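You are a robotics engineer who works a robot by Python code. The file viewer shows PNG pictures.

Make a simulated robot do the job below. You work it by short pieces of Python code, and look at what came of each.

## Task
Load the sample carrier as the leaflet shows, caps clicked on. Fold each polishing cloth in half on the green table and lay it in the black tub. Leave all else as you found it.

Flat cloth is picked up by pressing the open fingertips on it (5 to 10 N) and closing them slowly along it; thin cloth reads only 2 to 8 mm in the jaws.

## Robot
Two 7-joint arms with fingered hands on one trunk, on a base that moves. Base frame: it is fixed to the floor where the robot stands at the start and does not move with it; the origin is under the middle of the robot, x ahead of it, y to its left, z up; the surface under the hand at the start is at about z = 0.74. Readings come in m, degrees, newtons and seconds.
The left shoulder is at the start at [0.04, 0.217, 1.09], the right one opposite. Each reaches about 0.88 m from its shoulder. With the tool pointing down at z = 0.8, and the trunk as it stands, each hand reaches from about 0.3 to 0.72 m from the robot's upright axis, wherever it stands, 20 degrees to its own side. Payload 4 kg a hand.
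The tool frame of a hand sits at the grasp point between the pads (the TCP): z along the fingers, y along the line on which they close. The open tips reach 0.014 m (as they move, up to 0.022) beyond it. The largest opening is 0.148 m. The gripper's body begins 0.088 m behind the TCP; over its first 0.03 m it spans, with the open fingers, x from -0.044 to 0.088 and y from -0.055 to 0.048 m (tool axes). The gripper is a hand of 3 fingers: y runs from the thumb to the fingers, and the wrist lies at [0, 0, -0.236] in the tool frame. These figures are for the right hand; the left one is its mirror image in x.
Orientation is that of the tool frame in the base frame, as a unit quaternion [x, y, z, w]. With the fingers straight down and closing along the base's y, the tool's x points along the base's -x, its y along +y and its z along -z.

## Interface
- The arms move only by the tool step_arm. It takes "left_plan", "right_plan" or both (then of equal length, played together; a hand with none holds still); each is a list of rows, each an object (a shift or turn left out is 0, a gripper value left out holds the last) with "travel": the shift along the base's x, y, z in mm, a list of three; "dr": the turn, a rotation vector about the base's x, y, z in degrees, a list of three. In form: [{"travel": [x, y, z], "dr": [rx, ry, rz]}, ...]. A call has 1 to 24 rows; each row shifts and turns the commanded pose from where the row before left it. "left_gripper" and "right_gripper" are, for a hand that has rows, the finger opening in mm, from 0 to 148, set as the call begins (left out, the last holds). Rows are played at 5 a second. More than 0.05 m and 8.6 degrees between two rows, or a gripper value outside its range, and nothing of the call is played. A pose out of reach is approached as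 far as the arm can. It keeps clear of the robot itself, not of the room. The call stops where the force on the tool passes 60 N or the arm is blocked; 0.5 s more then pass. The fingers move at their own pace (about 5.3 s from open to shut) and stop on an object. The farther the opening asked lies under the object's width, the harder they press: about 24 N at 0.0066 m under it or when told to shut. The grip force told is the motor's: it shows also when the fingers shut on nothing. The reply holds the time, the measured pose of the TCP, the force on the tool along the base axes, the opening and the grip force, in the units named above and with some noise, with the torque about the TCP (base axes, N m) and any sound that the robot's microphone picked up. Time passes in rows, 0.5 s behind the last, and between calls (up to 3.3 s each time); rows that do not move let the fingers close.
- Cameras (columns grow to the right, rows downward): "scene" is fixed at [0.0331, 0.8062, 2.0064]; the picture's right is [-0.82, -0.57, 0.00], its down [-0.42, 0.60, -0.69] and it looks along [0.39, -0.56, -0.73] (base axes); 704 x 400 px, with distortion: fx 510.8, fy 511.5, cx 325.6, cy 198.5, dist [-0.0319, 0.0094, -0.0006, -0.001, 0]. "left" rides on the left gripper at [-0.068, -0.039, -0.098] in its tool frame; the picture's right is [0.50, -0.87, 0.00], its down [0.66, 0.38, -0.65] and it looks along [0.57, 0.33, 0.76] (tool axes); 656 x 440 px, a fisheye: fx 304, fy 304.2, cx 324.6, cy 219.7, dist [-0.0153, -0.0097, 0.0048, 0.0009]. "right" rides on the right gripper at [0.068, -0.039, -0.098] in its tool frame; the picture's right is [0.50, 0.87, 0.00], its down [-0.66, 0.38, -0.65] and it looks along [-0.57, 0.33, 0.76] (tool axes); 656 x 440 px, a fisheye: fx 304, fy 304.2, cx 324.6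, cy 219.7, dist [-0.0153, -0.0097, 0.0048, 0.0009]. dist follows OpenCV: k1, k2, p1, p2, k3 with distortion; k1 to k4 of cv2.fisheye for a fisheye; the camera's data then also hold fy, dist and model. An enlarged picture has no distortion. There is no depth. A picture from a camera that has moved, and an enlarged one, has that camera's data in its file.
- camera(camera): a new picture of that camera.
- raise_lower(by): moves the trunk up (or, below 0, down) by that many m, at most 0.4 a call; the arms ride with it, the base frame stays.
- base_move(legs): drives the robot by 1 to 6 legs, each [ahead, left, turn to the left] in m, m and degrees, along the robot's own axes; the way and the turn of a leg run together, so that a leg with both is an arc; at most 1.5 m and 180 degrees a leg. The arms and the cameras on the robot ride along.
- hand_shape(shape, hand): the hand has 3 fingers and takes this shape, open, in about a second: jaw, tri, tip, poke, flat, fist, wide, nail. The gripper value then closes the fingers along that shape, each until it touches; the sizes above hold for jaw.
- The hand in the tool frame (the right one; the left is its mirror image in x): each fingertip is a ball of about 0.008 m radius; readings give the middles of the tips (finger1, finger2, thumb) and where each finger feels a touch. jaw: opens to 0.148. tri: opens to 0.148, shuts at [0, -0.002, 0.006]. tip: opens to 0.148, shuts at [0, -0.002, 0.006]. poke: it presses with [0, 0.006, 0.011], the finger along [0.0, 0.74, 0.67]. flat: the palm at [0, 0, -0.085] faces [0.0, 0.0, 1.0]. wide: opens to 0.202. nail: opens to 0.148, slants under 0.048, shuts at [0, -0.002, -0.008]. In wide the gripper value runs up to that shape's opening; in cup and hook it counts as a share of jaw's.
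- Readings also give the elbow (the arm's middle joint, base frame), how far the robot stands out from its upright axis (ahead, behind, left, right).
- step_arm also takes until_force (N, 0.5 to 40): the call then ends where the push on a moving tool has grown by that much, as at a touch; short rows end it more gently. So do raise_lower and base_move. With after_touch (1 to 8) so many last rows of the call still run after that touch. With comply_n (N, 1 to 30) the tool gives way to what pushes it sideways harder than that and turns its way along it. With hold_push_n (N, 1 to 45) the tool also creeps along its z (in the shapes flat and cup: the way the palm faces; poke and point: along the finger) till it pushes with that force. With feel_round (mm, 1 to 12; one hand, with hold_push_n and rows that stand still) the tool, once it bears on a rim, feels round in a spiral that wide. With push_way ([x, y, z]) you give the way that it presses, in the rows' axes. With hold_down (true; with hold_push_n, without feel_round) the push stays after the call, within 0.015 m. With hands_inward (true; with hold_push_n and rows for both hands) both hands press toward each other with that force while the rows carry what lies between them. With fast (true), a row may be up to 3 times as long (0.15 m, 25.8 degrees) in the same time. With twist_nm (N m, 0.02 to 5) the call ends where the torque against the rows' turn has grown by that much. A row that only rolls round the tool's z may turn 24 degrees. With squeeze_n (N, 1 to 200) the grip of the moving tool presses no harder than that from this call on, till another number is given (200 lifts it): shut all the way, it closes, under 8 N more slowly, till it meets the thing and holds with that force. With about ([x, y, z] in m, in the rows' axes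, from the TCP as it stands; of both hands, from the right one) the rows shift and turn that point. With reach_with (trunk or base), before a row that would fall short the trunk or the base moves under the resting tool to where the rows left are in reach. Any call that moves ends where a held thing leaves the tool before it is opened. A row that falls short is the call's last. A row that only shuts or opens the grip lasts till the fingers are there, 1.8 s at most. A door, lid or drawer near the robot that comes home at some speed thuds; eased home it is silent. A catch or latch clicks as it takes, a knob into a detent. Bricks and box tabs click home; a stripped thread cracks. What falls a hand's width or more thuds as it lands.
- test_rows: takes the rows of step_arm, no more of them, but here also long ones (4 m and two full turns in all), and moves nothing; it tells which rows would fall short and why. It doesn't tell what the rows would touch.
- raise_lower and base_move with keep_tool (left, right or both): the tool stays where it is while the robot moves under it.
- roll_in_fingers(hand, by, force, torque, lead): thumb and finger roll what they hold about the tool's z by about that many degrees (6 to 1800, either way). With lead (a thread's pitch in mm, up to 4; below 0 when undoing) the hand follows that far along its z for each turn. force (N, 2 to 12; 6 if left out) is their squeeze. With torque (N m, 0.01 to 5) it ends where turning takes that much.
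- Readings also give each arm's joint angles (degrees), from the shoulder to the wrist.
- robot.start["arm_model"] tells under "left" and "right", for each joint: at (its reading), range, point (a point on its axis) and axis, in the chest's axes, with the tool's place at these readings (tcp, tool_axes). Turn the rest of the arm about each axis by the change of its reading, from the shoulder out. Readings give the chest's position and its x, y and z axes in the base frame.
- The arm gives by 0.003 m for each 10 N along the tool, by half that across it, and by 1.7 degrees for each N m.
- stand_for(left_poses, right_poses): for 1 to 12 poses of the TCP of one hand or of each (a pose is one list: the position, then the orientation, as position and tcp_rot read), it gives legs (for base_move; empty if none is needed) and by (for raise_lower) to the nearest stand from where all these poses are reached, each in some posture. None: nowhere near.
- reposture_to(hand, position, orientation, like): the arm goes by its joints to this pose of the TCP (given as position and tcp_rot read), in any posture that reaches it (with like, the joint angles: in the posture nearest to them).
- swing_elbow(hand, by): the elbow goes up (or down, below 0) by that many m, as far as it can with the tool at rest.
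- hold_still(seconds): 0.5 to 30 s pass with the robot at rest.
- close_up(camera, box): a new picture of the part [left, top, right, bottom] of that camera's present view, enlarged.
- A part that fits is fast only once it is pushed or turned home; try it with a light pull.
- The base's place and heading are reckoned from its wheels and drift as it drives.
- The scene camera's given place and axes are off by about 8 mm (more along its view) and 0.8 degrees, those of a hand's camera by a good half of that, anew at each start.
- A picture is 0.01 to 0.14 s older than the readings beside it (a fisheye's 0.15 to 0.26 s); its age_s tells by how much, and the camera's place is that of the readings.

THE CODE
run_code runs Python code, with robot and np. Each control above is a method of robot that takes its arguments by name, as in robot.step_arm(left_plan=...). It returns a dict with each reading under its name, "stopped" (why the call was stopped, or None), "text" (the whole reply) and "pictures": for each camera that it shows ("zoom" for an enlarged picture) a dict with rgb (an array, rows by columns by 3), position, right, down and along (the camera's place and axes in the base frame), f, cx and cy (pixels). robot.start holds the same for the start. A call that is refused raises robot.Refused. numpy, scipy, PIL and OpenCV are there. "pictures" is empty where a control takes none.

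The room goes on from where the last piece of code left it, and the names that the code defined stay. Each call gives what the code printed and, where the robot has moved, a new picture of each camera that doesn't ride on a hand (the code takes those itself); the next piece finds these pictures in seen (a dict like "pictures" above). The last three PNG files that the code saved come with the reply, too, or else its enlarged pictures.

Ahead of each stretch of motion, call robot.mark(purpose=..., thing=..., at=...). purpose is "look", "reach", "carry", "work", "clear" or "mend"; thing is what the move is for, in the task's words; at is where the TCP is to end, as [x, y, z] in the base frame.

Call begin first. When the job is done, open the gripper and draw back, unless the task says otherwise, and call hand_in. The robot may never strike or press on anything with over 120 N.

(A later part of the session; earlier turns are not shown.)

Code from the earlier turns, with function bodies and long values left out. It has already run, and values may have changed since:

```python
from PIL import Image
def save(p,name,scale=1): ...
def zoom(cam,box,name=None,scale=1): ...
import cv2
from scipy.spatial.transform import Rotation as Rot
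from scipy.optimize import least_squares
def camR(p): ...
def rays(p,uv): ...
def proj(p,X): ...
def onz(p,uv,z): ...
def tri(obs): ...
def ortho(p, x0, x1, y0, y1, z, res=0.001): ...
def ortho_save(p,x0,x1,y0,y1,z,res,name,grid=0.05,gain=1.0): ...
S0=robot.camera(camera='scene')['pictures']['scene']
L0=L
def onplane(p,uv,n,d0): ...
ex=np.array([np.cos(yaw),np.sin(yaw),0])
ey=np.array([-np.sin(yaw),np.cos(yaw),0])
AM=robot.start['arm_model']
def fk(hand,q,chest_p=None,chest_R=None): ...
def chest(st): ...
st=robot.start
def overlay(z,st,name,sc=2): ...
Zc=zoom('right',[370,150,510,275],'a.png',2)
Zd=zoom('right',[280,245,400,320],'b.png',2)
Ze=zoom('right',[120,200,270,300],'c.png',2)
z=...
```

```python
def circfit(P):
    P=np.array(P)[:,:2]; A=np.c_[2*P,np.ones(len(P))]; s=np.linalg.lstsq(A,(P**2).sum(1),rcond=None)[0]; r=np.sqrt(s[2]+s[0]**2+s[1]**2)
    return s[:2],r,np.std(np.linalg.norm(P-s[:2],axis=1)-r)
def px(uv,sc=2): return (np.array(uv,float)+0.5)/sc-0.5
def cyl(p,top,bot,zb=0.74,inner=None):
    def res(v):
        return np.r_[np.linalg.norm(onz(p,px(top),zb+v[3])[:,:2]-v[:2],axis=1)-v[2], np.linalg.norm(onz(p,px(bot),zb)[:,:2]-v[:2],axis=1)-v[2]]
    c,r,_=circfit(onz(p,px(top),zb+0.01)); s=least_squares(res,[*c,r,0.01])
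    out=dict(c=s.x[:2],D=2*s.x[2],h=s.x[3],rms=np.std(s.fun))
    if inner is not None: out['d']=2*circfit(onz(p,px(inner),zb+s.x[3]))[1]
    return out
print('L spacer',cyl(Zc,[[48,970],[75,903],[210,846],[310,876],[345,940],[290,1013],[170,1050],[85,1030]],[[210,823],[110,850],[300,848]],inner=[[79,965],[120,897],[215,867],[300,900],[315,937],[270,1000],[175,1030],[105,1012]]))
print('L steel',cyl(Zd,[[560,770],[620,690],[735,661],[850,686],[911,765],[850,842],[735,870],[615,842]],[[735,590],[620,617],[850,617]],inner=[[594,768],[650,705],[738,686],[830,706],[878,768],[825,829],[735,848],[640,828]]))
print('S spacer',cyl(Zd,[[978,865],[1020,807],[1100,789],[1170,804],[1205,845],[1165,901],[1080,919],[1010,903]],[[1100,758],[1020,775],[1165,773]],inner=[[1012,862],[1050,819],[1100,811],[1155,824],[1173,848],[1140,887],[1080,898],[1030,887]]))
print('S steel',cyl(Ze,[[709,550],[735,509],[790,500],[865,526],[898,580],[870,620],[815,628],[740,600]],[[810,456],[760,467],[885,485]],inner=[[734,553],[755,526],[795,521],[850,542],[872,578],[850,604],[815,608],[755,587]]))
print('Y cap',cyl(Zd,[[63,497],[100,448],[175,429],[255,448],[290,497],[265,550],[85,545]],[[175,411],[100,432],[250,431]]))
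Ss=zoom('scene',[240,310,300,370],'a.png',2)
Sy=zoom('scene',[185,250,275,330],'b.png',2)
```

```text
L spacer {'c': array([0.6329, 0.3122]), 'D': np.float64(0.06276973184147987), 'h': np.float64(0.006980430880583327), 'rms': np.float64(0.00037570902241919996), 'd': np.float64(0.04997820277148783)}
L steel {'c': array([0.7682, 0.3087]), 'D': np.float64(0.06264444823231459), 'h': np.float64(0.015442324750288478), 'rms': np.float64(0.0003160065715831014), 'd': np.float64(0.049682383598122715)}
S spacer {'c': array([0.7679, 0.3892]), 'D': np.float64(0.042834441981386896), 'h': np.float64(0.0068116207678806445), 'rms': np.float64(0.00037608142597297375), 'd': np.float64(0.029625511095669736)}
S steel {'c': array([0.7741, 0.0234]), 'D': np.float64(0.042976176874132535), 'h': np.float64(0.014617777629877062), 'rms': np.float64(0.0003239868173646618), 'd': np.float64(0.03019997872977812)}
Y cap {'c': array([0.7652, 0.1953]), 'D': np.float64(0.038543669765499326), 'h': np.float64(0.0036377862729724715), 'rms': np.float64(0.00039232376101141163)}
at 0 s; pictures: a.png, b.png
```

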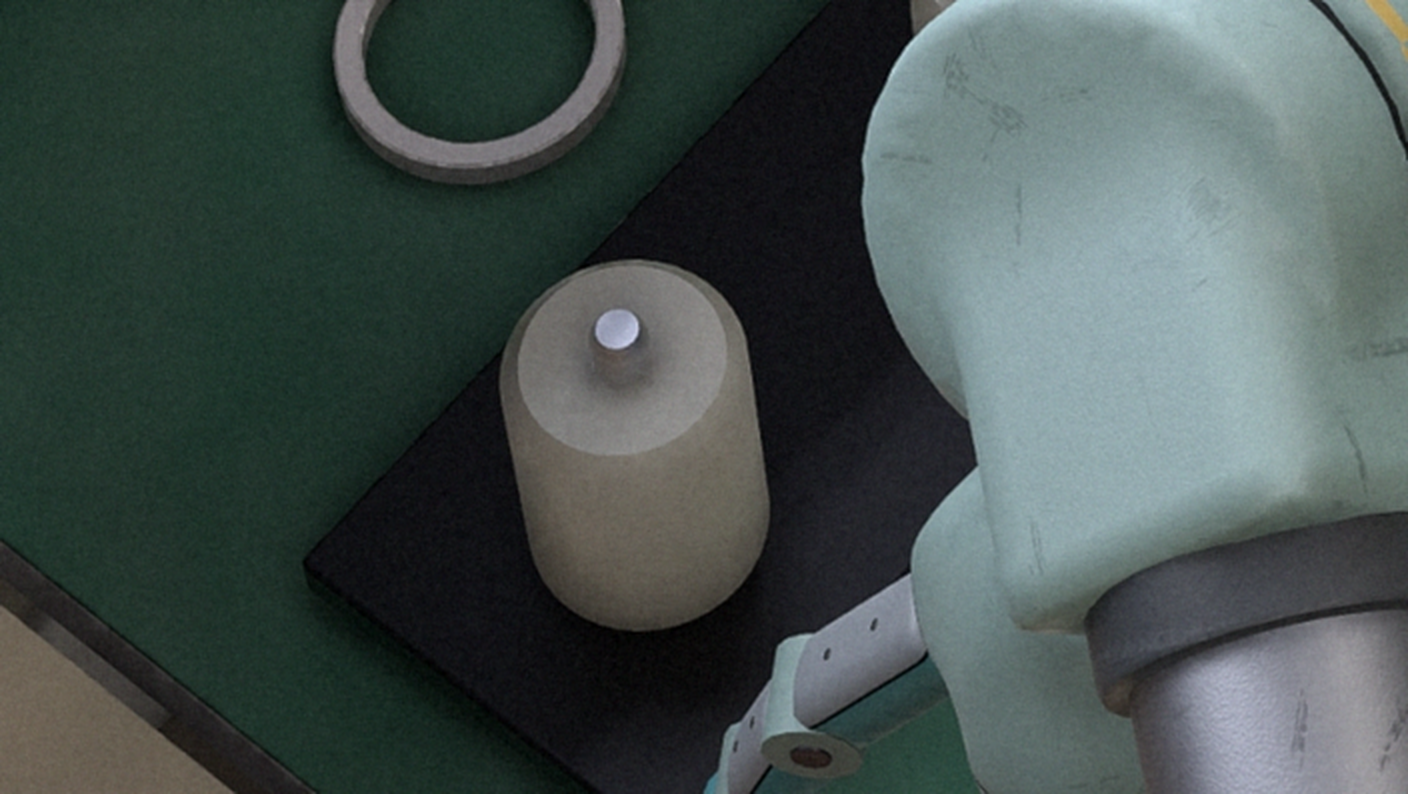

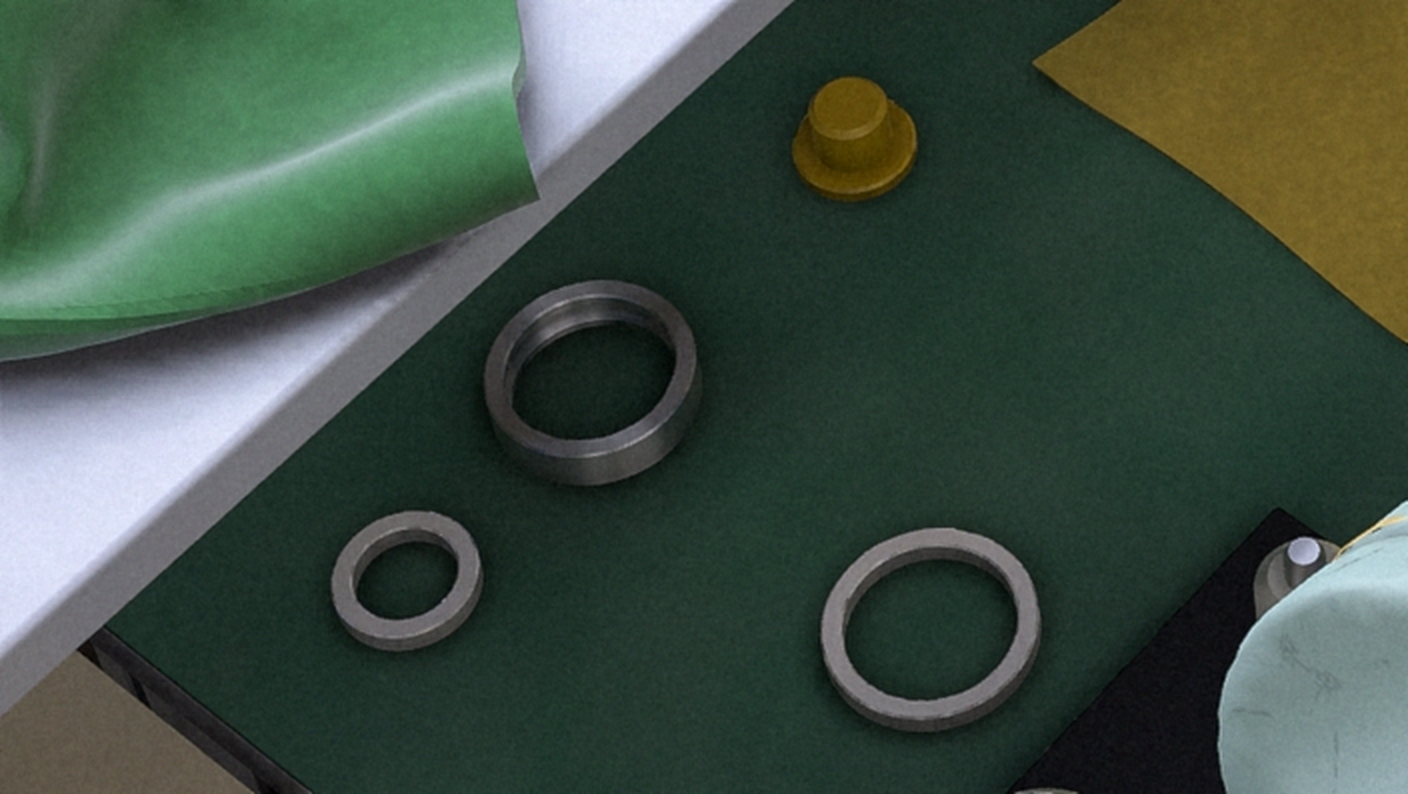

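```python
# plate thickness from the vertical corner edge
a=onz(Zc,px([[409,180]]),0.74)[0]
for h in (0.008,0.010,0.012,0.014): print(h,onz(Zc,px([[428,210]]),0.74+h)[0]-a)
zp=0.74+0.011
print('plate',onz(Zc,px([[428,210],[42,620],[1196,710]]),zp))
cS,rS,e=circfit(onz(Zc,px([[317,545],[345,493],[415,467],[465,484]]),zp)); print('small base',cS,2*rS,e)
cL,rL,e=circfit(onz(Zc,px([[681,800],[720,728],[780,694],[850,679],[915,693]]),zp)); print('large base',cL,2*rL,e)
def height_of(p,pts,c):
    s=least_squares(lambda v: np.linalg.norm(onz(p,px(pts),v[0])[:,:2]-c,axis=1)-v[1],[0.82,0.02]); cc,r,e=circfit(onz(p,px(pts),s.x[0])); return s.x[0],2*s.x[1],cc-c
print('L top',height_of(Zc,[[831,1058],[880,988],[950,956],[1020,949],[1085,995],[1050,1060],[920,1108],[860,1097]],cL))
print('L pin',height_of(Zc,[[959,1088],[990,1067],[1013,1080],[980,1101]],cL))
print('S pin',height_of(Zc,[[492,840],[525,816],[552,830],[517,857]],cS))
print('S top',height_of(Zc,[[433,800],[470,755],[535,733],[582,755],[465,829]],cS))
print(tri([(Zc,px([986,1084])),(Ss,px([617,329]))]))
print(tri([(Zc,px([522,837])),(Sy,px([1303,551]))]))
print('scene L spacer',cyl(Sy,[[821,640],[865,555],[945,528],[1020,560],[1040,620],[1000,690],[925,717],[850,692]],[[925,732],[860,710],[995,708]],inner=[[845,640],[880,570],[945,545],[1016,620],[985,675],[925,700]]))
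print('scene S spacer',cyl(Sy,[[332,585],[360,528],[415,511],[470,535],[481,570],[455,620],[400,637],[348,620]],[[400,651],[350,635],[455,634]]))
print('scene L steel',cyl(Sy,[[485,385],[520,312],[600,280],[680,310],[697,360],[660,432],[585,458],[510,432]],[[585,486],[520,465],[660,462]]))
```

```text
0.008 [0.0004 0.0018 0.008 ]
0.01 [-0.0002  0.0006  0.01  ]
0.012 [-0.0007 -0.0006  0.012 ]
0.014 [-0.0013 -0.0017  0.014 ]
plate [[0.4733 0.2317 0.751 ]
 [0.5732 0.2277 0.751 ]
 [0.4802 0.4335 0.751 ]]
small base [0.5249 0.2717] 0.02887224757192245 9.987665389255917e-06
large base [0.5291 0.3825] 0.04949253366787114 0.00014233065249509165
L top (np.float64(0.8179956118699577), np.float64(0.041687490815565664), array([-0.0001,  0.    ]))
L pin (np.float64(0.8299130076546282), np.float64(0.008901655010035004), array([ 0.0001, -0.    ]))
S pin (np.float64(0.8302014303031476), np.float64(0.008933842246957055), array([ 0.0002, -0.0002]))
S top (np.float64(0.819013698431579), np.float64(0.021913960821679304), array([-0.0008,  0.001 ]))
(array([0.5266, 0.3778, 0.8331]), [np.float64(0.0005936573551991568), np.float64(0.0005936573551989098)])
(array([0.5235, 0.2702, 0.8314]), [np.float64(0.0009283141653447787), np.float64(0.0009283141653449333)])
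scene L spacer {'c': array([0.6298, 0.3108]), 'D': np.float64(0.06122315639568269), 'h': np.float64(0.007180789517606294), 'rms': np.float64(0.0002822117220443454), 'd': np.float64(0.04861068464149805)}
scene S spacer {'c': array([0.7626, 0.3852]), 'D': np.float64(0.042184426311437886), 'h': np.float64(0.007329831926575917), 'rms': np.float64(0.0005441487586606634)}
scene L steel {'c': array([0.763 , 0.3065]), 'D': np.float64(0.061835305173203216), 'h': np.float64(0.014721411170101627), 'rms': np.float64(0.0003612405821087335)}
at 0 s; pictures: none, as the robot has not moved
```

```python
def Rz(a): return Rot.from_euler('z',a,degrees=True).as_matrix()
DOWN=np.diag([-1.,1,-1])
def toolR(yaw,lean=0,lean_az=0):
    # yaw about z from the start orientation; lean>0: the tips point toward azimuth lean_az
    ax=np.array([np.sin(np.radians(lean_az)),-np.cos(np.radians(lean_az)),0])
    return Rot.from_rotvec(ax*np.radians(lean)).as_matrix()@Rz(yaw)@DOWN
def chest_at(bx,by,hd,dz): return np.array([bx,by,1.0896+dz])+Rz(hd)@np.array([0.0042,0.0025,0]), Rz(hd)@np.array(robot.start['chest axes']).T
def ik(hand,p,Rt,ch,q0,elb_z=None,w=0.002):
    rg=np.array(AM[hand]['range'])
    def res(q):
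        P,A,T=fk(hand,q,*ch)
        r=np.r_[(P[7]-p),0.2*Rot.from_matrix(T@Rt.T).as_rotvec(), w*0.01*(q-q0)/57]
        if elb_z is not None: r=np.r_[r,0.02*(P[3,2]-elb_z)]
        return r
    s=least_squares(res,np.clip(q0,rg[:,0]+1,rg[:,1]-1),bounds=(rg[:,0],rg[:,1]),x_scale=50,max_nfev=100)
    P,A,T=fk(hand,s.x,*ch); return s.x,np.linalg.norm(s.fun[:6]),P
parts={'LS1':(0.768,0.309),'SS1':(0.774,0.023),'LW1':(0.633,0.312),'SW1':(0.768,0.389),'LS2':(0.808,-0.083),'SS2':(0.768,-0.195),'LW2':(0.822,0.105),'SW2':(0.768,-0.595),'LS3':(0.80,-0.48),'SS3':(0.80,-0.365),'BC':(0.818,-0.28),'YC':(0.765,0.195)}
posts={'PL':(0.529,0.3825),'PS':(0.525,0.2717)}
for base in [(0.155,-0.13,-32,-0.10),(0.15,-0.35,-32,-0.10)]:
    ch=chest_at(*base); print('base',base,'shoulder',fk('left',AM['left']['at'],*ch)[0][1])
    for k,v in {**parts,**posts}.items():
        z=0.86 if k[0]=='P' else 0.765
        q,e,P=ik('left',np.array([*v,z]),toolR(148),ch,np.array([62,50,-49,80,-134,130,20.]),elb_z=0.95 if k[0]!='P' else 1.0)
        print(k,np.round(q),round(e,4),'elbow',P[3].round(3))
r=robot.test_rows(left_plan=[{'travel':[100,-200,0],'dr':[0,0,148]}]); print(r)
```

```text
base (0.155, -0.13, -32, -0.1) shoulder [0.3037 0.0325 0.9904]
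LS1 [ 147.   99. -133.   78. -145.  127.   26.] 0.0 elbow [0.495 0.342 0.95 ]
SS1 [  69.   70.  -60.   98. -140.  126.   71.] 0.0 elbow [0.604 0.239 0.95 ]
LW1 [ 106.  117.  -95.  108. -138.  126.   36.] 0.0 elbow [0.37  0.391 0.95 ]
SW1 [ 151.   99. -132.   61. -152.  128.    8.] 0.0 elbow [0.498 0.341 0.95 ]
LS2 [  78.   54.  -68.   85. -143.  127.   74.] 0.0 elbow [0.651 0.142 0.95 ]
SS2 [  80.   41.  -71.   85. -143.  127.   88.] 0.0 elbow [0.667 0.06  0.95 ]
LW2 [  64.   73.  -53.   83. -144.  127.   52.] 0.0 elbow [0.592 0.255 0.95 ]
SW2 [  90.  -17.  -91.   11. -115.   84.   94.] 0.0881 elbow [ 0.522 -0.262  0.989]
LS3 [  90.   -9.  -81.   11. -130.   99.   80.] 0.0439 elbow [ 0.559 -0.231  0.994]
SS3 [  84.    5.  -58.   31. -164.  125.   68.] 0.0 elbow [ 0.616 -0.157  0.967]
BC [  81.   22.  -64.   54. -156.  129.   72.] 0.0 elbow [ 0.657 -0.058  0.95 ]
YC [ 150.   91. -147.   93. -128.  114.   55.] 0.0 elbow [0.52  0.328 0.986]
PL [  90.  132.  -70.  109. -138.  141.   13.] 0.0 elbow [0.267 0.397 1.   ]
PS [  91.  128.  -67.  129. -128.  139.   40.] 0.0 elbow [0.295 0.399 1.   ]
base (0.15, -0.35, -32, -0.1) shoulder [ 0.2987 -0.1875  0.9904]
LS1 [  81.   83.  -57.   11. -148.  107.  -17.] 0.0243 elbow [0.55  0.079 0.996]
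SS1 [ 153.   93. -147.   84. -133.  117.   43.] 0.0 elbow [0.51  0.111 0.976]
LW1 [ 113.  111.  -89.   54. -156.  129.  -16.] 0.0 elbow [0.403 0.161 0.95 ]
SW1 [  66.   87.  -47.   11. -138.   94.  -15.] 0.0635 elbow [0.53  0.097 0.992]
LS2 [  57.   76.  -46.   84. -144.  127.   49.] 0.0 elbow [0.57  0.055 0.95 ]
SS2 [  68.   70.  -59.   99. -140.  126.   71.] 0.0 elbow [0.598 0.021 0.95 ]
LW2 [  40.   79.  -19.   55. -156.  129.   12.] 0.0 elbow [0.549 0.077 0.95 ]
SW2 [  82.    7.  -60.   43. -164.  129.   74.] 0.0 elbow [ 0.617 -0.365  0.953]
LS3 [  81.   27.  -68.   63. -151.  128.   77.] 0.0 elbow [ 0.658 -0.244  0.95 ]
SS3 [  79.   45.  -69.   81. -145.  127.   78.] 0.0 elbow [ 0.658 -0.13   0.95 ]
BC [  77.   55.  -66.   82. -144.  127.   70.] 0.0 elbow [ 0.643 -0.068  0.95 ]
YC [ 164.   98. -141.   53. -157.  129.    1.] 0.0 elbow [0.502 0.114 0.95 ]
PL [  86.  116.  -59.   41. -164.  140.  -42.] 0.0 elbow [0.363 0.172 1.015]
PS [  90.  129.  -70.   84. -149.  143.  -13.] 0.0 elbow [0.28  0.178 1.   ]
{'stopped': None, 'text': 'every row is in reach\nleft fingertips at the last pose, as now bent (base frame): [[0.367, 0.22, 0.891], [0.487, 0.145, 0.891], [0.492, 0.287, 0.891]]', 'every row is in reach': '', 'left fingertips at the last pose, as now bent (base frame)': [[0.367, 0.22, 0.891], [0.487, 0.145, 0.891], [0.492, 0.287, 0.891]], 'pictures': {}}
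at 0 s; pictures: scene
```

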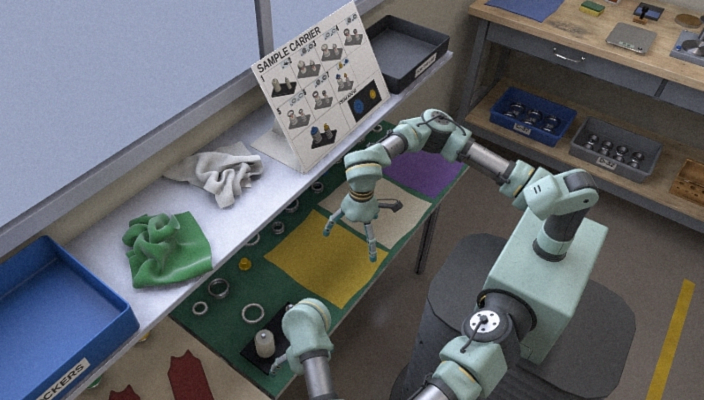

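```python
from scipy.interpolate import CubicSpline, PchipInterpolator
ST=robot.start
def upd(r):
    global ST
    if 'left_position' in r: ST=r
    return r
def pose(h,st=None):
    st=st or ST; return np.array(st[h+'_position'],float),Rot.from_quat(st[h+'_tcp_rot']).as_matrix()
def brief(r,hands=('left',)):
    print('t',r.get('clock'),'stopped:',r.get('stopped'),'| base',r.get('robot x, y, heading'),'chest z',r.get('chest position',[0,0,0])[2])
    known=('clock','left_','right_','trunk travel','robot x','stands out','chest ')
    for l in r['text'].split('\n'):
        if not l.startswith(known): print('   >',l)
    for h in hands:
        for k in r:
            if k.startswith(h+'_'): print('  ',k,r[k])
def poses_to_rows(ps,Rs):
    rows=[]
    for i in range(1,len(ps)):
        rows.append({'travel':[round(float(x),2) for x in (ps[i]-ps[i-1])*1000],'dr':[round(float(x),3) for x in np.degrees(Rot.from_matrix(Rs[i]@Rs[i-1].T).as_rotvec())]})
    return rows
def ypl(Rm):
    # yaw, and lean vector (degrees toward x, toward y)
    z=Rm[:,2]; ang=np.degrees(np.arccos(np.clip(-z[2],-1,1))); az=np.degrees(np.arctan2(z[1],z[0]))
    Y=toolR(0,ang,az)@DOWN; M=Y.T@Rm@DOWN
    return np.array([np.degrees(np.arctan2(M[1,0],M[0,0])),ang*np.cos(np.radians(az)),ang*np.sin(np.radians(az))])
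def R_of(v): return toolR(v[0],np.hypot(v[1],v[2]),np.degrees(np.arctan2(v[2],v[1])))
def path(h,wps,n=None,vmax=0.04,wmax=7.5,ease=0.25,st=None,start=None):
    # wps: [x,y,z,yaw,lean_x,lean_y]; a smooth curve through them
    if start is None:
        p0,R0_=pose(h,st); o=ypl(R0_)
    else: p0=np.array(start[:3],float); o=np.array((list(start[3:])+[0,0])[:3],float)
    W=[np.r_[p0,o]]+[np.array((list(w)+[0,0])[:6],float) for w in wps]
    W[0][3]+=360*np.round((W[1][3]-W[0][3])/360); W=np.array(W)
    cost=lambda D: np.maximum(np.linalg.norm(D[:,:3],axis=1)/vmax,np.linalg.norm(D[:,3:],axis=1)/wmax)
    s=np.r_[0,np.cumsum(np.maximum(cost(np.diff(W,axis=0)),1e-6))]
    f=PchipInterpolator(s,W); u=np.linspace(0,s[-1],600); F=f(u); c=np.r_[0,np.cumsum(cost(np.diff(F,axis=0)))]
    if n is None: n=max(2,int(np.ceil(c[-1]/(1-ease))))
    t=np.linspace(0,1,400); v=np.minimum(1,np.minimum(t,1-t)/max(ease,1e-6)*0.75+0.25); g=np.r_[0,np.cumsum((v[1:]+v[:-1])/2)]; g/=g[-1]
    Q=f(np.interp(np.interp(np.linspace(0,1,n+1),t,g)*c[-1],c,u))
    ps=Q[:,:3]; Rs=[R_of(q[3:]) for q in Q]
    return ps,Rs
def shelf_clear(X,r):
    xp=X@ex; dx=0.584-xp; dz=max(1.087-X[2],X[2]-1.108)
    return (np.hypot(dx,dz) if dx>0 and dz>0 else max(dx,dz))-r
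def chk(ps,Rs):
    return min(shelf_clear(p-0.236*Rm[:,2],0.052) for p,Rm in zip(ps,Rs))
print('bench feet',onz(S0,np.array([[905,245],[1400,462]])/2,0.0))
for zt in (0.85,0.9): print('bench top edge',onz(S0,np.array([[938,15],[1400,160]])/2,zt))
Zt=zoom('scene',[350,10,470,110])
print('tub foot',onz(Zt,px([[605,672],[995,335]]),1.107),'shelf corner',onz(Zt,px([[1042,337]]),1.107))
for zt in (1.16,1.17,1.18): print('tub rim',zt,onz(Zt,px([[615,548],[1018,205],[527,40]]),zt))
print('leaflet foot',onz(S0,np.array([[608,345],[780,195]])/2,1.107))
psL,RsL=path('left',[[0.335,0.235,0.95,150]],n=24,ease=0.15)
psR,RsR=path('right',[[0.33,-0.30,0.96,32]],n=24)
print(robot.test_rows(left_plan=poses_to_rows(psL,RsL),right_plan=poses_to_rows(psR,RsR))['text'])
```

```text
bench feet [[ 0.8438 -1.7417  0.    ]
 [-0.5993 -1.6676  0.    ]]
bench top edge [[ 0.8211 -1.5298  0.85  ]
 [-0.2088 -1.5052  0.85  ]]
bench top edge [[ 0.7871 -1.4288  0.9   ]
 [-0.1983 -1.4053  0.9   ]]
tub foot [[ 0.5894 -0.3636  1.107 ]
 [ 0.5745 -0.6704  1.107 ]] shelf corner [[ 0.5575 -0.6803  1.107 ]]
tub rim 1.16 [[ 0.5925 -0.3655  1.16  ]
 [ 0.5796 -0.6818  1.16  ]
 [ 0.8188 -0.6885  1.16  ]]
tub rim 1.17 [[ 0.5859 -0.3517  1.17  ]
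 [ 0.5731 -0.6642  1.17  ]
 [ 0.8095 -0.6709  1.17  ]]
tub rim 1.18 [[ 0.5792 -0.3378  1.18  ]
 [ 0.5667 -0.6467  1.18  ]
 [ 0.8002 -0.6532  1.18  ]]
leaflet foot [[ 0.6179  0.0686  1.107 ]
 [ 0.6011 -0.3374  1.107 ]]
every row is in reach
left fingertips at the last pose, as now bent (base frame): [[0.252, 0.234, 0.945], [0.375, 0.163, 0.945], [0.375, 0.305, 0.945]]
right fingertips at the last pose, as now bent (base frame): [[0.247, -0.304, 0.954], [0.367, -0.229, 0.955], [0.372, -0.371, 0.954]]
at 0 s; pictures: scene, 029_zoom.png
```

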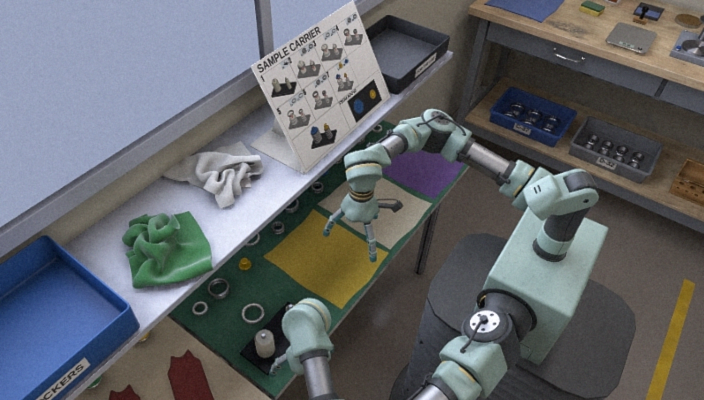

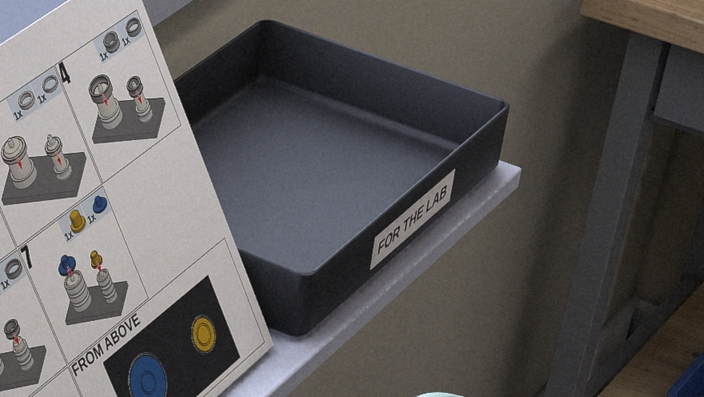

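```python
LOG=[]
def snap(cam,box=None,tag=''):
    p=(robot.close_up(camera=cam,box=box)['pictures']['zoom'] if box is not None else robot.camera(camera=cam)['pictures'][cam])
    p=dict(p); p['cam']=cam; p['tag']=tag; p['base']=list(ST['robot x, y, heading'])
    if cam!='scene': p['tcp']=pose(cam); p['tips']=np.array(ST[cam+'_fingertips'])
    LOG.append(p); return p
robot.mark(purpose='reach',thing='large steel ring for the sample carrier',at=[0.335,0.235,0.95])
r=upd(robot.step_arm(left_plan=poses_to_rows(psL,RsL),right_plan=poses_to_rows(psR,RsR),left_gripper=86,right_gripper=86))
brief(r,('left','right')); print(r['pictures'].keys())
L1=snap('left'); save(L1,'a.png',2); R1=snap('right'); save(R1,'b.png',2)
```

```text
t 6.0 stopped: None | base [0.0006, -0.0016, 0.3] chest z 1.0896
   > left joints allow a turn about the tool's z of: [270.0, -90.0]
   > right joints allow a turn about the tool's z of: [110.0, -260.0]
   left_position [0.3339, 0.2347, 0.9506]
   left_tcp_rot [0.966, -0.26, 0.0, 0.002]
   left_contact_force [0.4, -0.3, 0.7]
   left_torque [0.07, 0.07, -0.01]
   left_width 0.0862
   left_grip_force 0.1
   left_shape jaw
   left_fingertips [[-0.0435, 0.0251, 0.0055], [0.0442, 0.025, 0.0062], [-0.0003, -0.0513, 0.0059]]
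   left_joint angles [85.7, 52.8, -60.8, 136.2, -127.2, 140.7, 91.1]
   left_elbow [0.282, 0.492, 1.087]
   right_position [0.3294, -0.3013, 0.9602]
   right_tcp_rot [-0.273, 0.962, 0.003, 0.001]
   right_contact_force [0.4, 0.1, 0.1]
   right_torque [-0.02, 0.08, -0.01]
   right_width 0.0862
   right_grip_force 0.1
   right_shape jaw
   right_fingertips [[0.044, 0.0245, 0.0071], [-0.0434, 0.0246, 0.0064], [0.0001, -0.0507, 0.006]]
   right_joint angles [106.4, 68.0, -84.8, 134.1, -114.5, 124.0, 83.1]
   right_elbow [0.197, -0.544, 1.14]
dict_keys([])
at 6 s; pictures: scene, a.png, b.png
```

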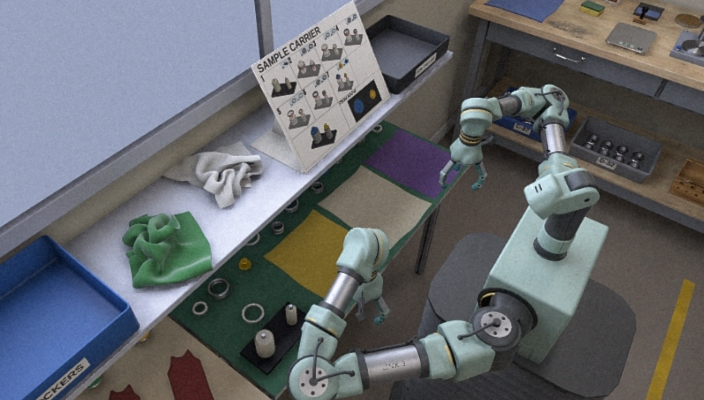

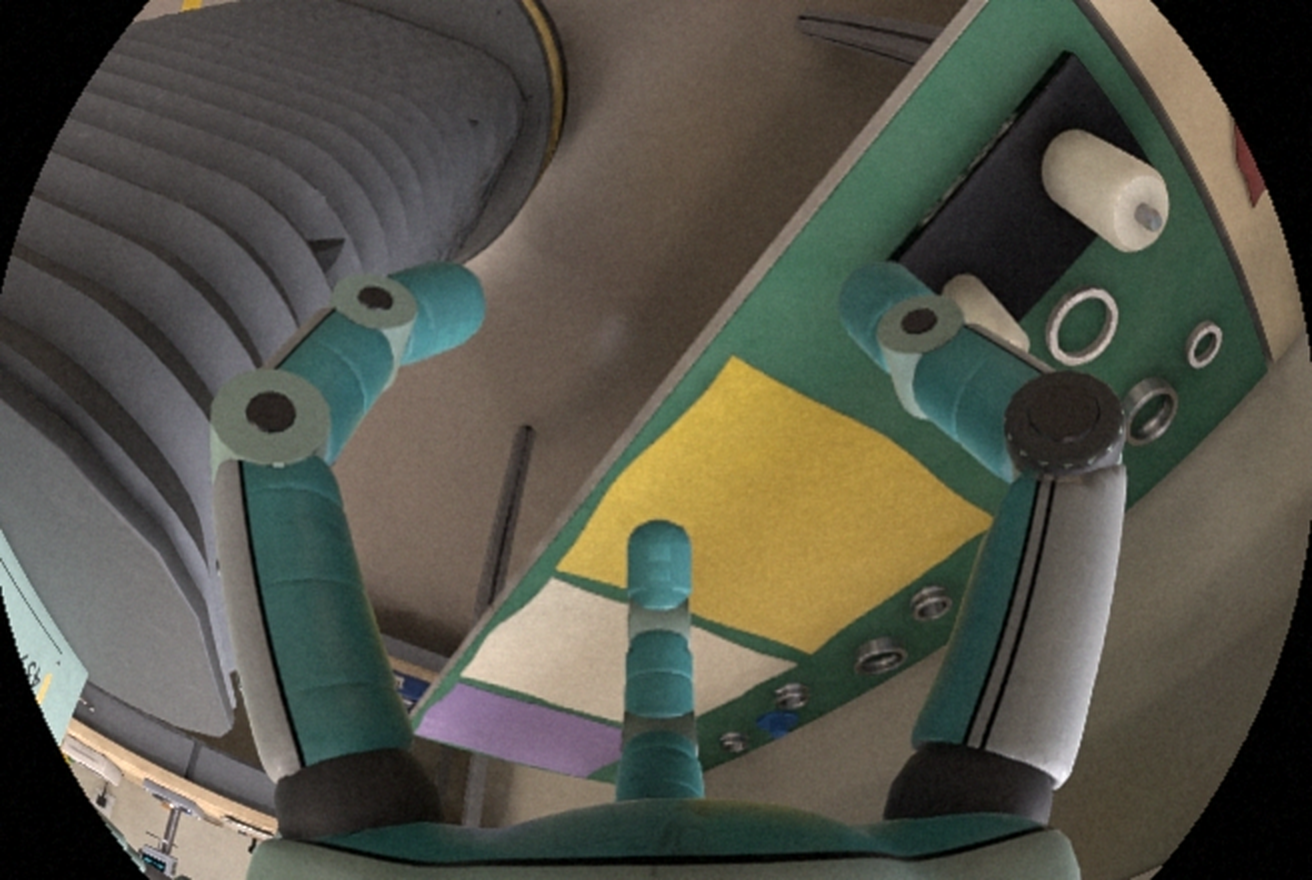

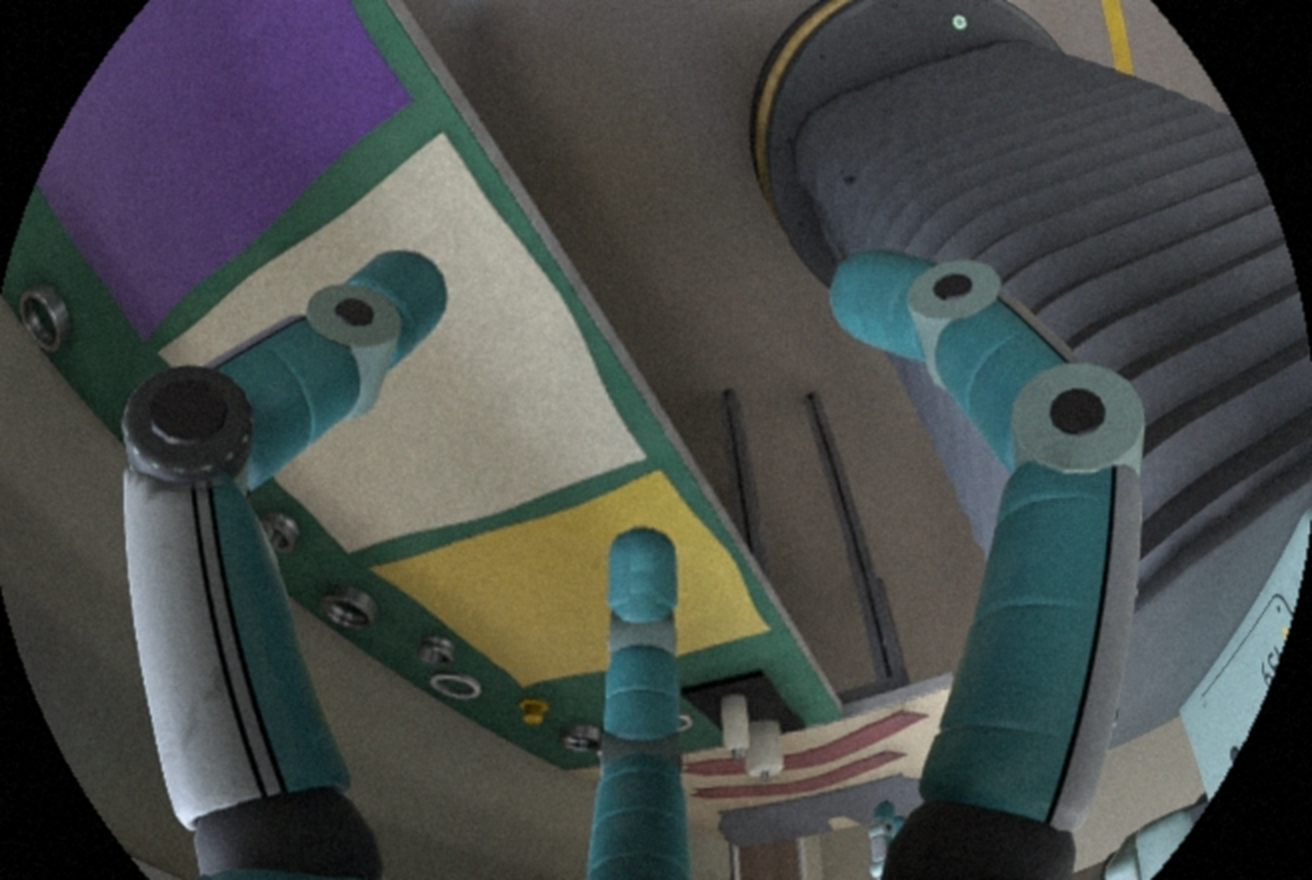

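```python
def toolcam(p):
    q=dict(p); t,Rm=p['tcp']
    q['position']=(np.array(p['position'])-t)@Rm
    for k in('right','down','along'): q[k]=np.array(p[k])@Rm
    return q
q=toolcam(L1); print(q['position'],q['right'],q['down'],q['along'])
for nm,uvs,az in [('f1',[[270,412],[375,298],[240,800],[440,303]],150),('th',[[1062,415],[917,320],[1000,800],[878,303]],270)]:
    u=np.array([np.cos(np.radians(az)),np.sin(np.radians(az)),0]); n=np.array([-u[1],u[0],0]); s=np.sign(q['position']@n)
    for off,uv in zip((0.009,0.008,0.011,0.0),uvs):
        X=onplane(q,px([uv]),n,s*off)[0]; print(nm,'r %.4f z %.4f'%(X@u,X[2]))
L1z=snap('left',[470,20,630,230]); save(L1z,'a.png',2)
S1z=snap('scene',[225,280,320,380]); save(S1z,'b.png',2)
R1z=snap('right',[0,90,130,230]); save(R1z,'c.png',2)
```

```text
[-0.0694 -0.0385 -0.0969] [ 0.5    -0.8661 -0.0012] [ 0.6553  0.3792 -0.6534] [0.5663 0.3259 0.7572]
f1 r 0.0622 z -0.0446
f1 r 0.0595 z -0.0109
f1 r 0.0476 z -0.0898
f1 r 0.0501 z 0.0082
th r 0.0641 z -0.0464
th r 0.0543 z -0.0141
th r 0.0402 z -0.0876
th r 0.0516 z 0.0072
at 6 s; pictures: a.png, b.png, c.png
```

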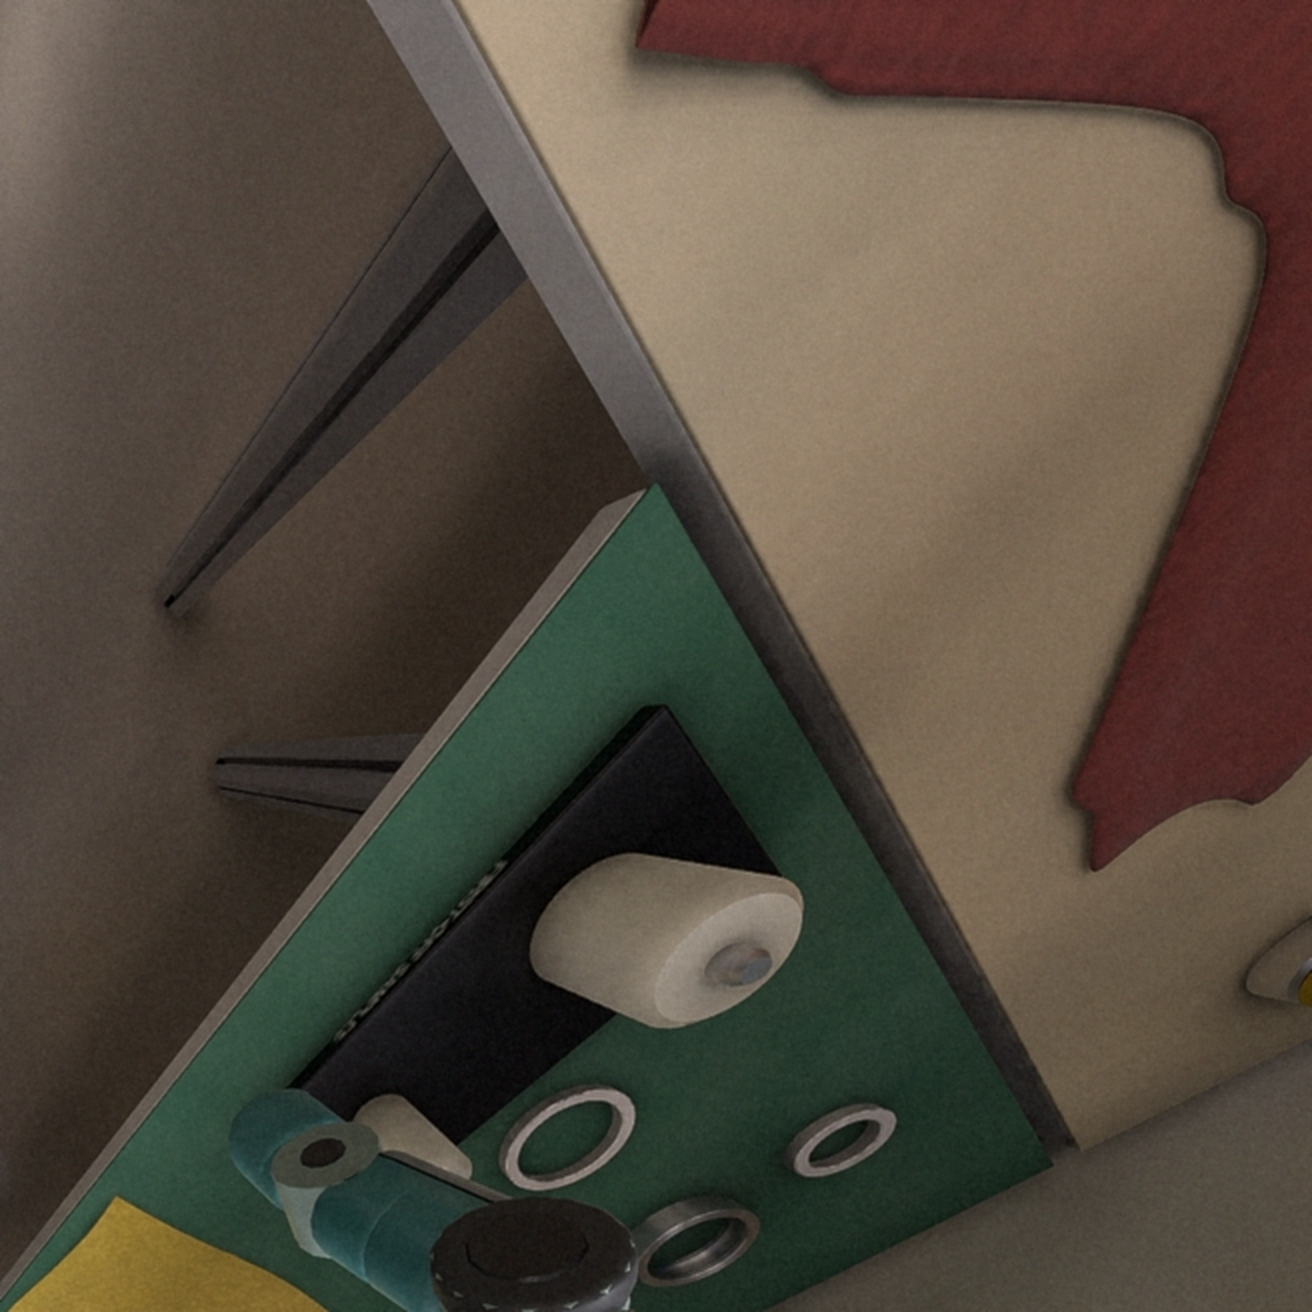

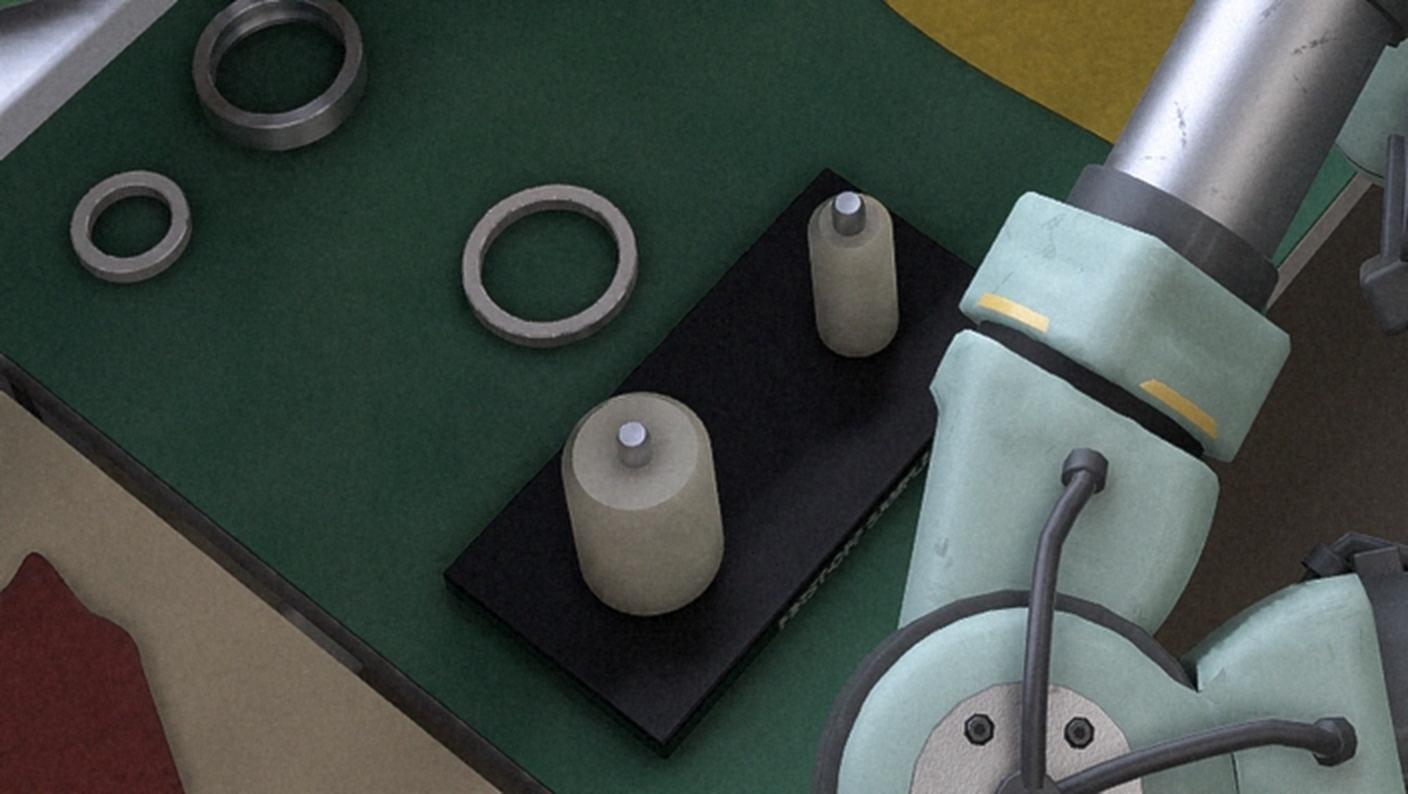

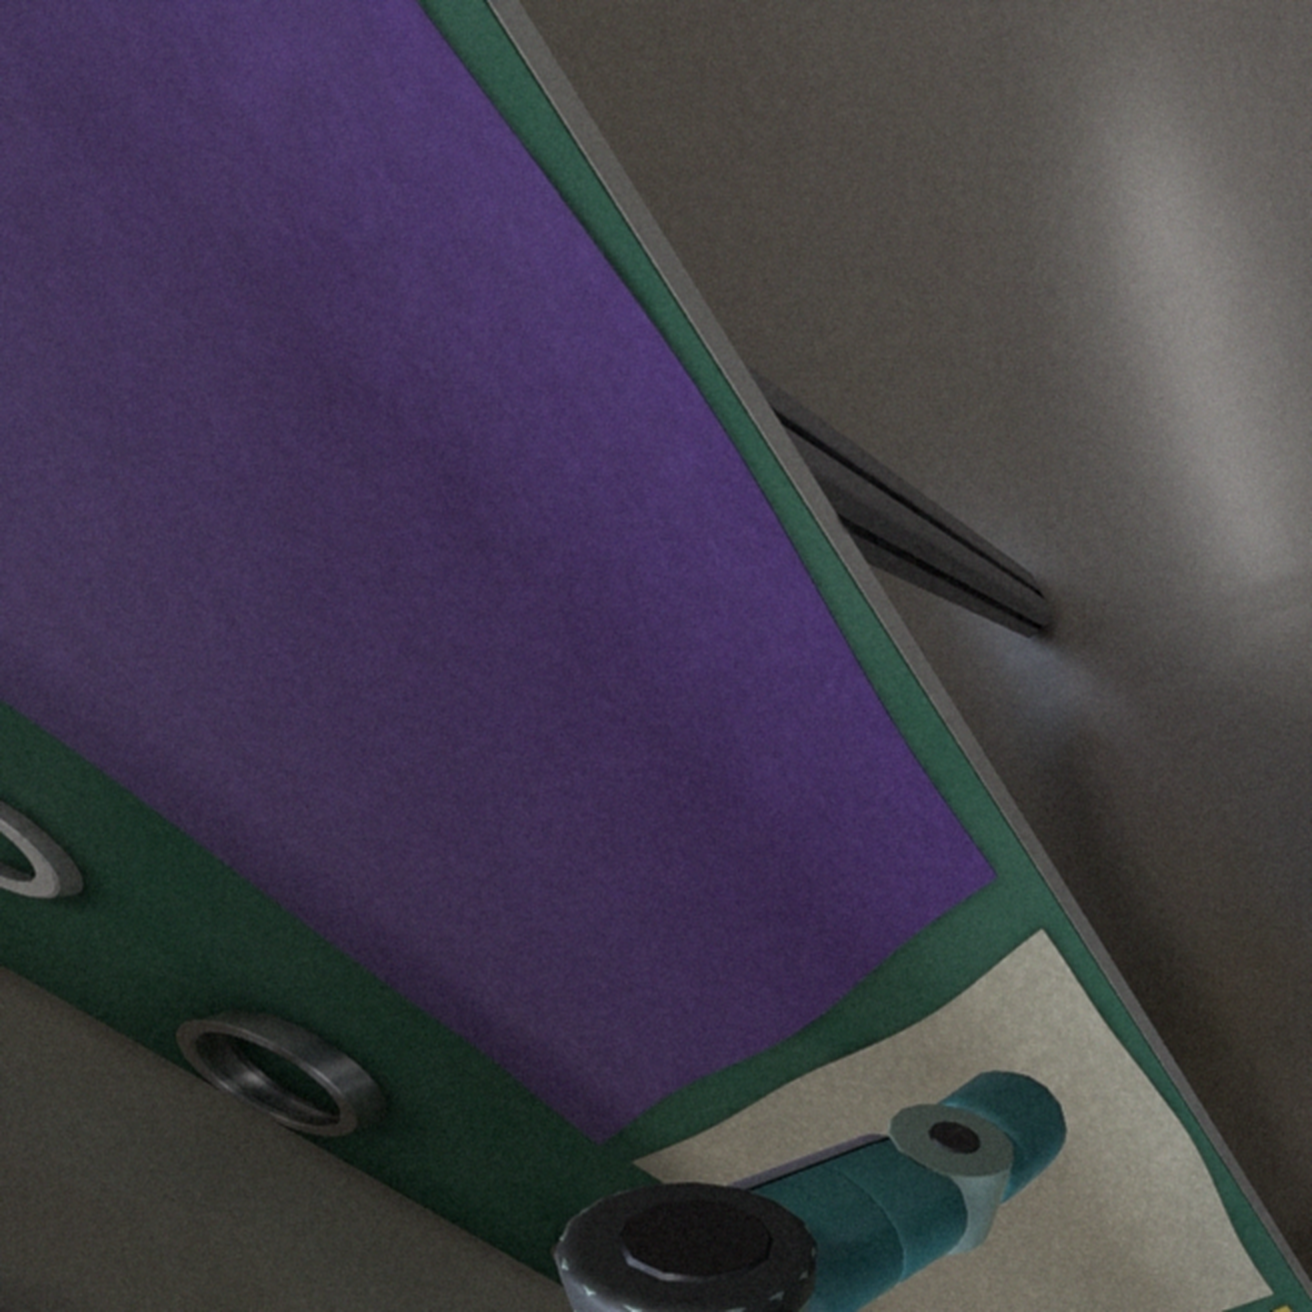

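```python
for p,uv in [(L1z,[[652,485],[400,800],[130,1135],[1052,1165]]),(R1z,[[487,0],[760,430],[1030,865],[1290,1275],[0,965],[530,1265]])]:
    X=onz(p,px(uv),0.74); print(np.c_[X[:,:2],X@ex,X@ey])
X=onz(L1z,px([[652,485],[605,508]]),0.74); print(X, onz(L1z,px([[605,508]]),0.72))
print('legs',onz(L1z,px([[222,778],[170,600]]),0.0),onz(R1z,px([[1040,615]]),0.0))
print(tri([(Zc,px([986,1084])),(L1z,px([757,963]))]), tri([(S1z,px([632,435])),(L1z,px([757,963]))]))
print('LW1',cyl(L1z,[[505,1160],[545,1110],[605,1089],[635,1115],[595,1168],[540,1190]],[[499,1152],[535,1107],[595,1085]]))
ortho_save(R1,0.3,0.95,-0.8,0.5,0.74,0.001,'a.png',gain=1.5)
ortho_save(L1,0.3,0.95,-0.8,0.5,0.74,0.001,'b.png',gain=1.2)
ortho_save(snap('scene'),0.3,0.95,-0.8,0.5,0.74,0.001,'c.png',gain=1.5);
```

```text
[[0.4296 0.4576 0.4126 0.4731]
 [0.4264 0.3662 0.4127 0.3816]
 [0.4194 0.1922 0.412  0.2074]
 [0.8966 0.4448 0.8797 0.4773]]
[[ 0.3959 -0.5861  0.4172 -0.5712]
 [ 0.3981 -0.5161  0.4168 -0.5012]
 [ 0.4044 -0.3904  0.4185 -0.3754]
 [ 0.4144 -0.1226  0.4186 -0.1074]
 [ 0.871  -0.5971  0.8923 -0.5647]
 [ 0.874  -0.3827  0.8875 -0.3504]]
[[0.4296 0.4576 0.74  ]
 [0.4215 0.4477 0.74  ]] [[0.4298 0.4571 0.72  ]]
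legs [[0.5201 0.4142 0.    ]
 [0.3594 0.5056 0.    ]] [[ 0.4783 -0.6154  0.    ]]
(array([0.5269, 0.3792, 0.8306]), [np.float64(0.0018056684588090986), np.float64(0.001805668458809121)]) (array([0.5263, 0.3779, 0.83  ]), [np.float64(0.0011057595669678355), np.float64(0.0011057595669678793)])
LW1 {'c': array([0.631 , 0.3121]), 'D': np.float64(0.06165339726834682), 'h': np.float64(0.005804145085658873), 'rms': np.float64(0.0004569731743670475)}
at 6 s; pictures: a.png, b.png, c.png
```

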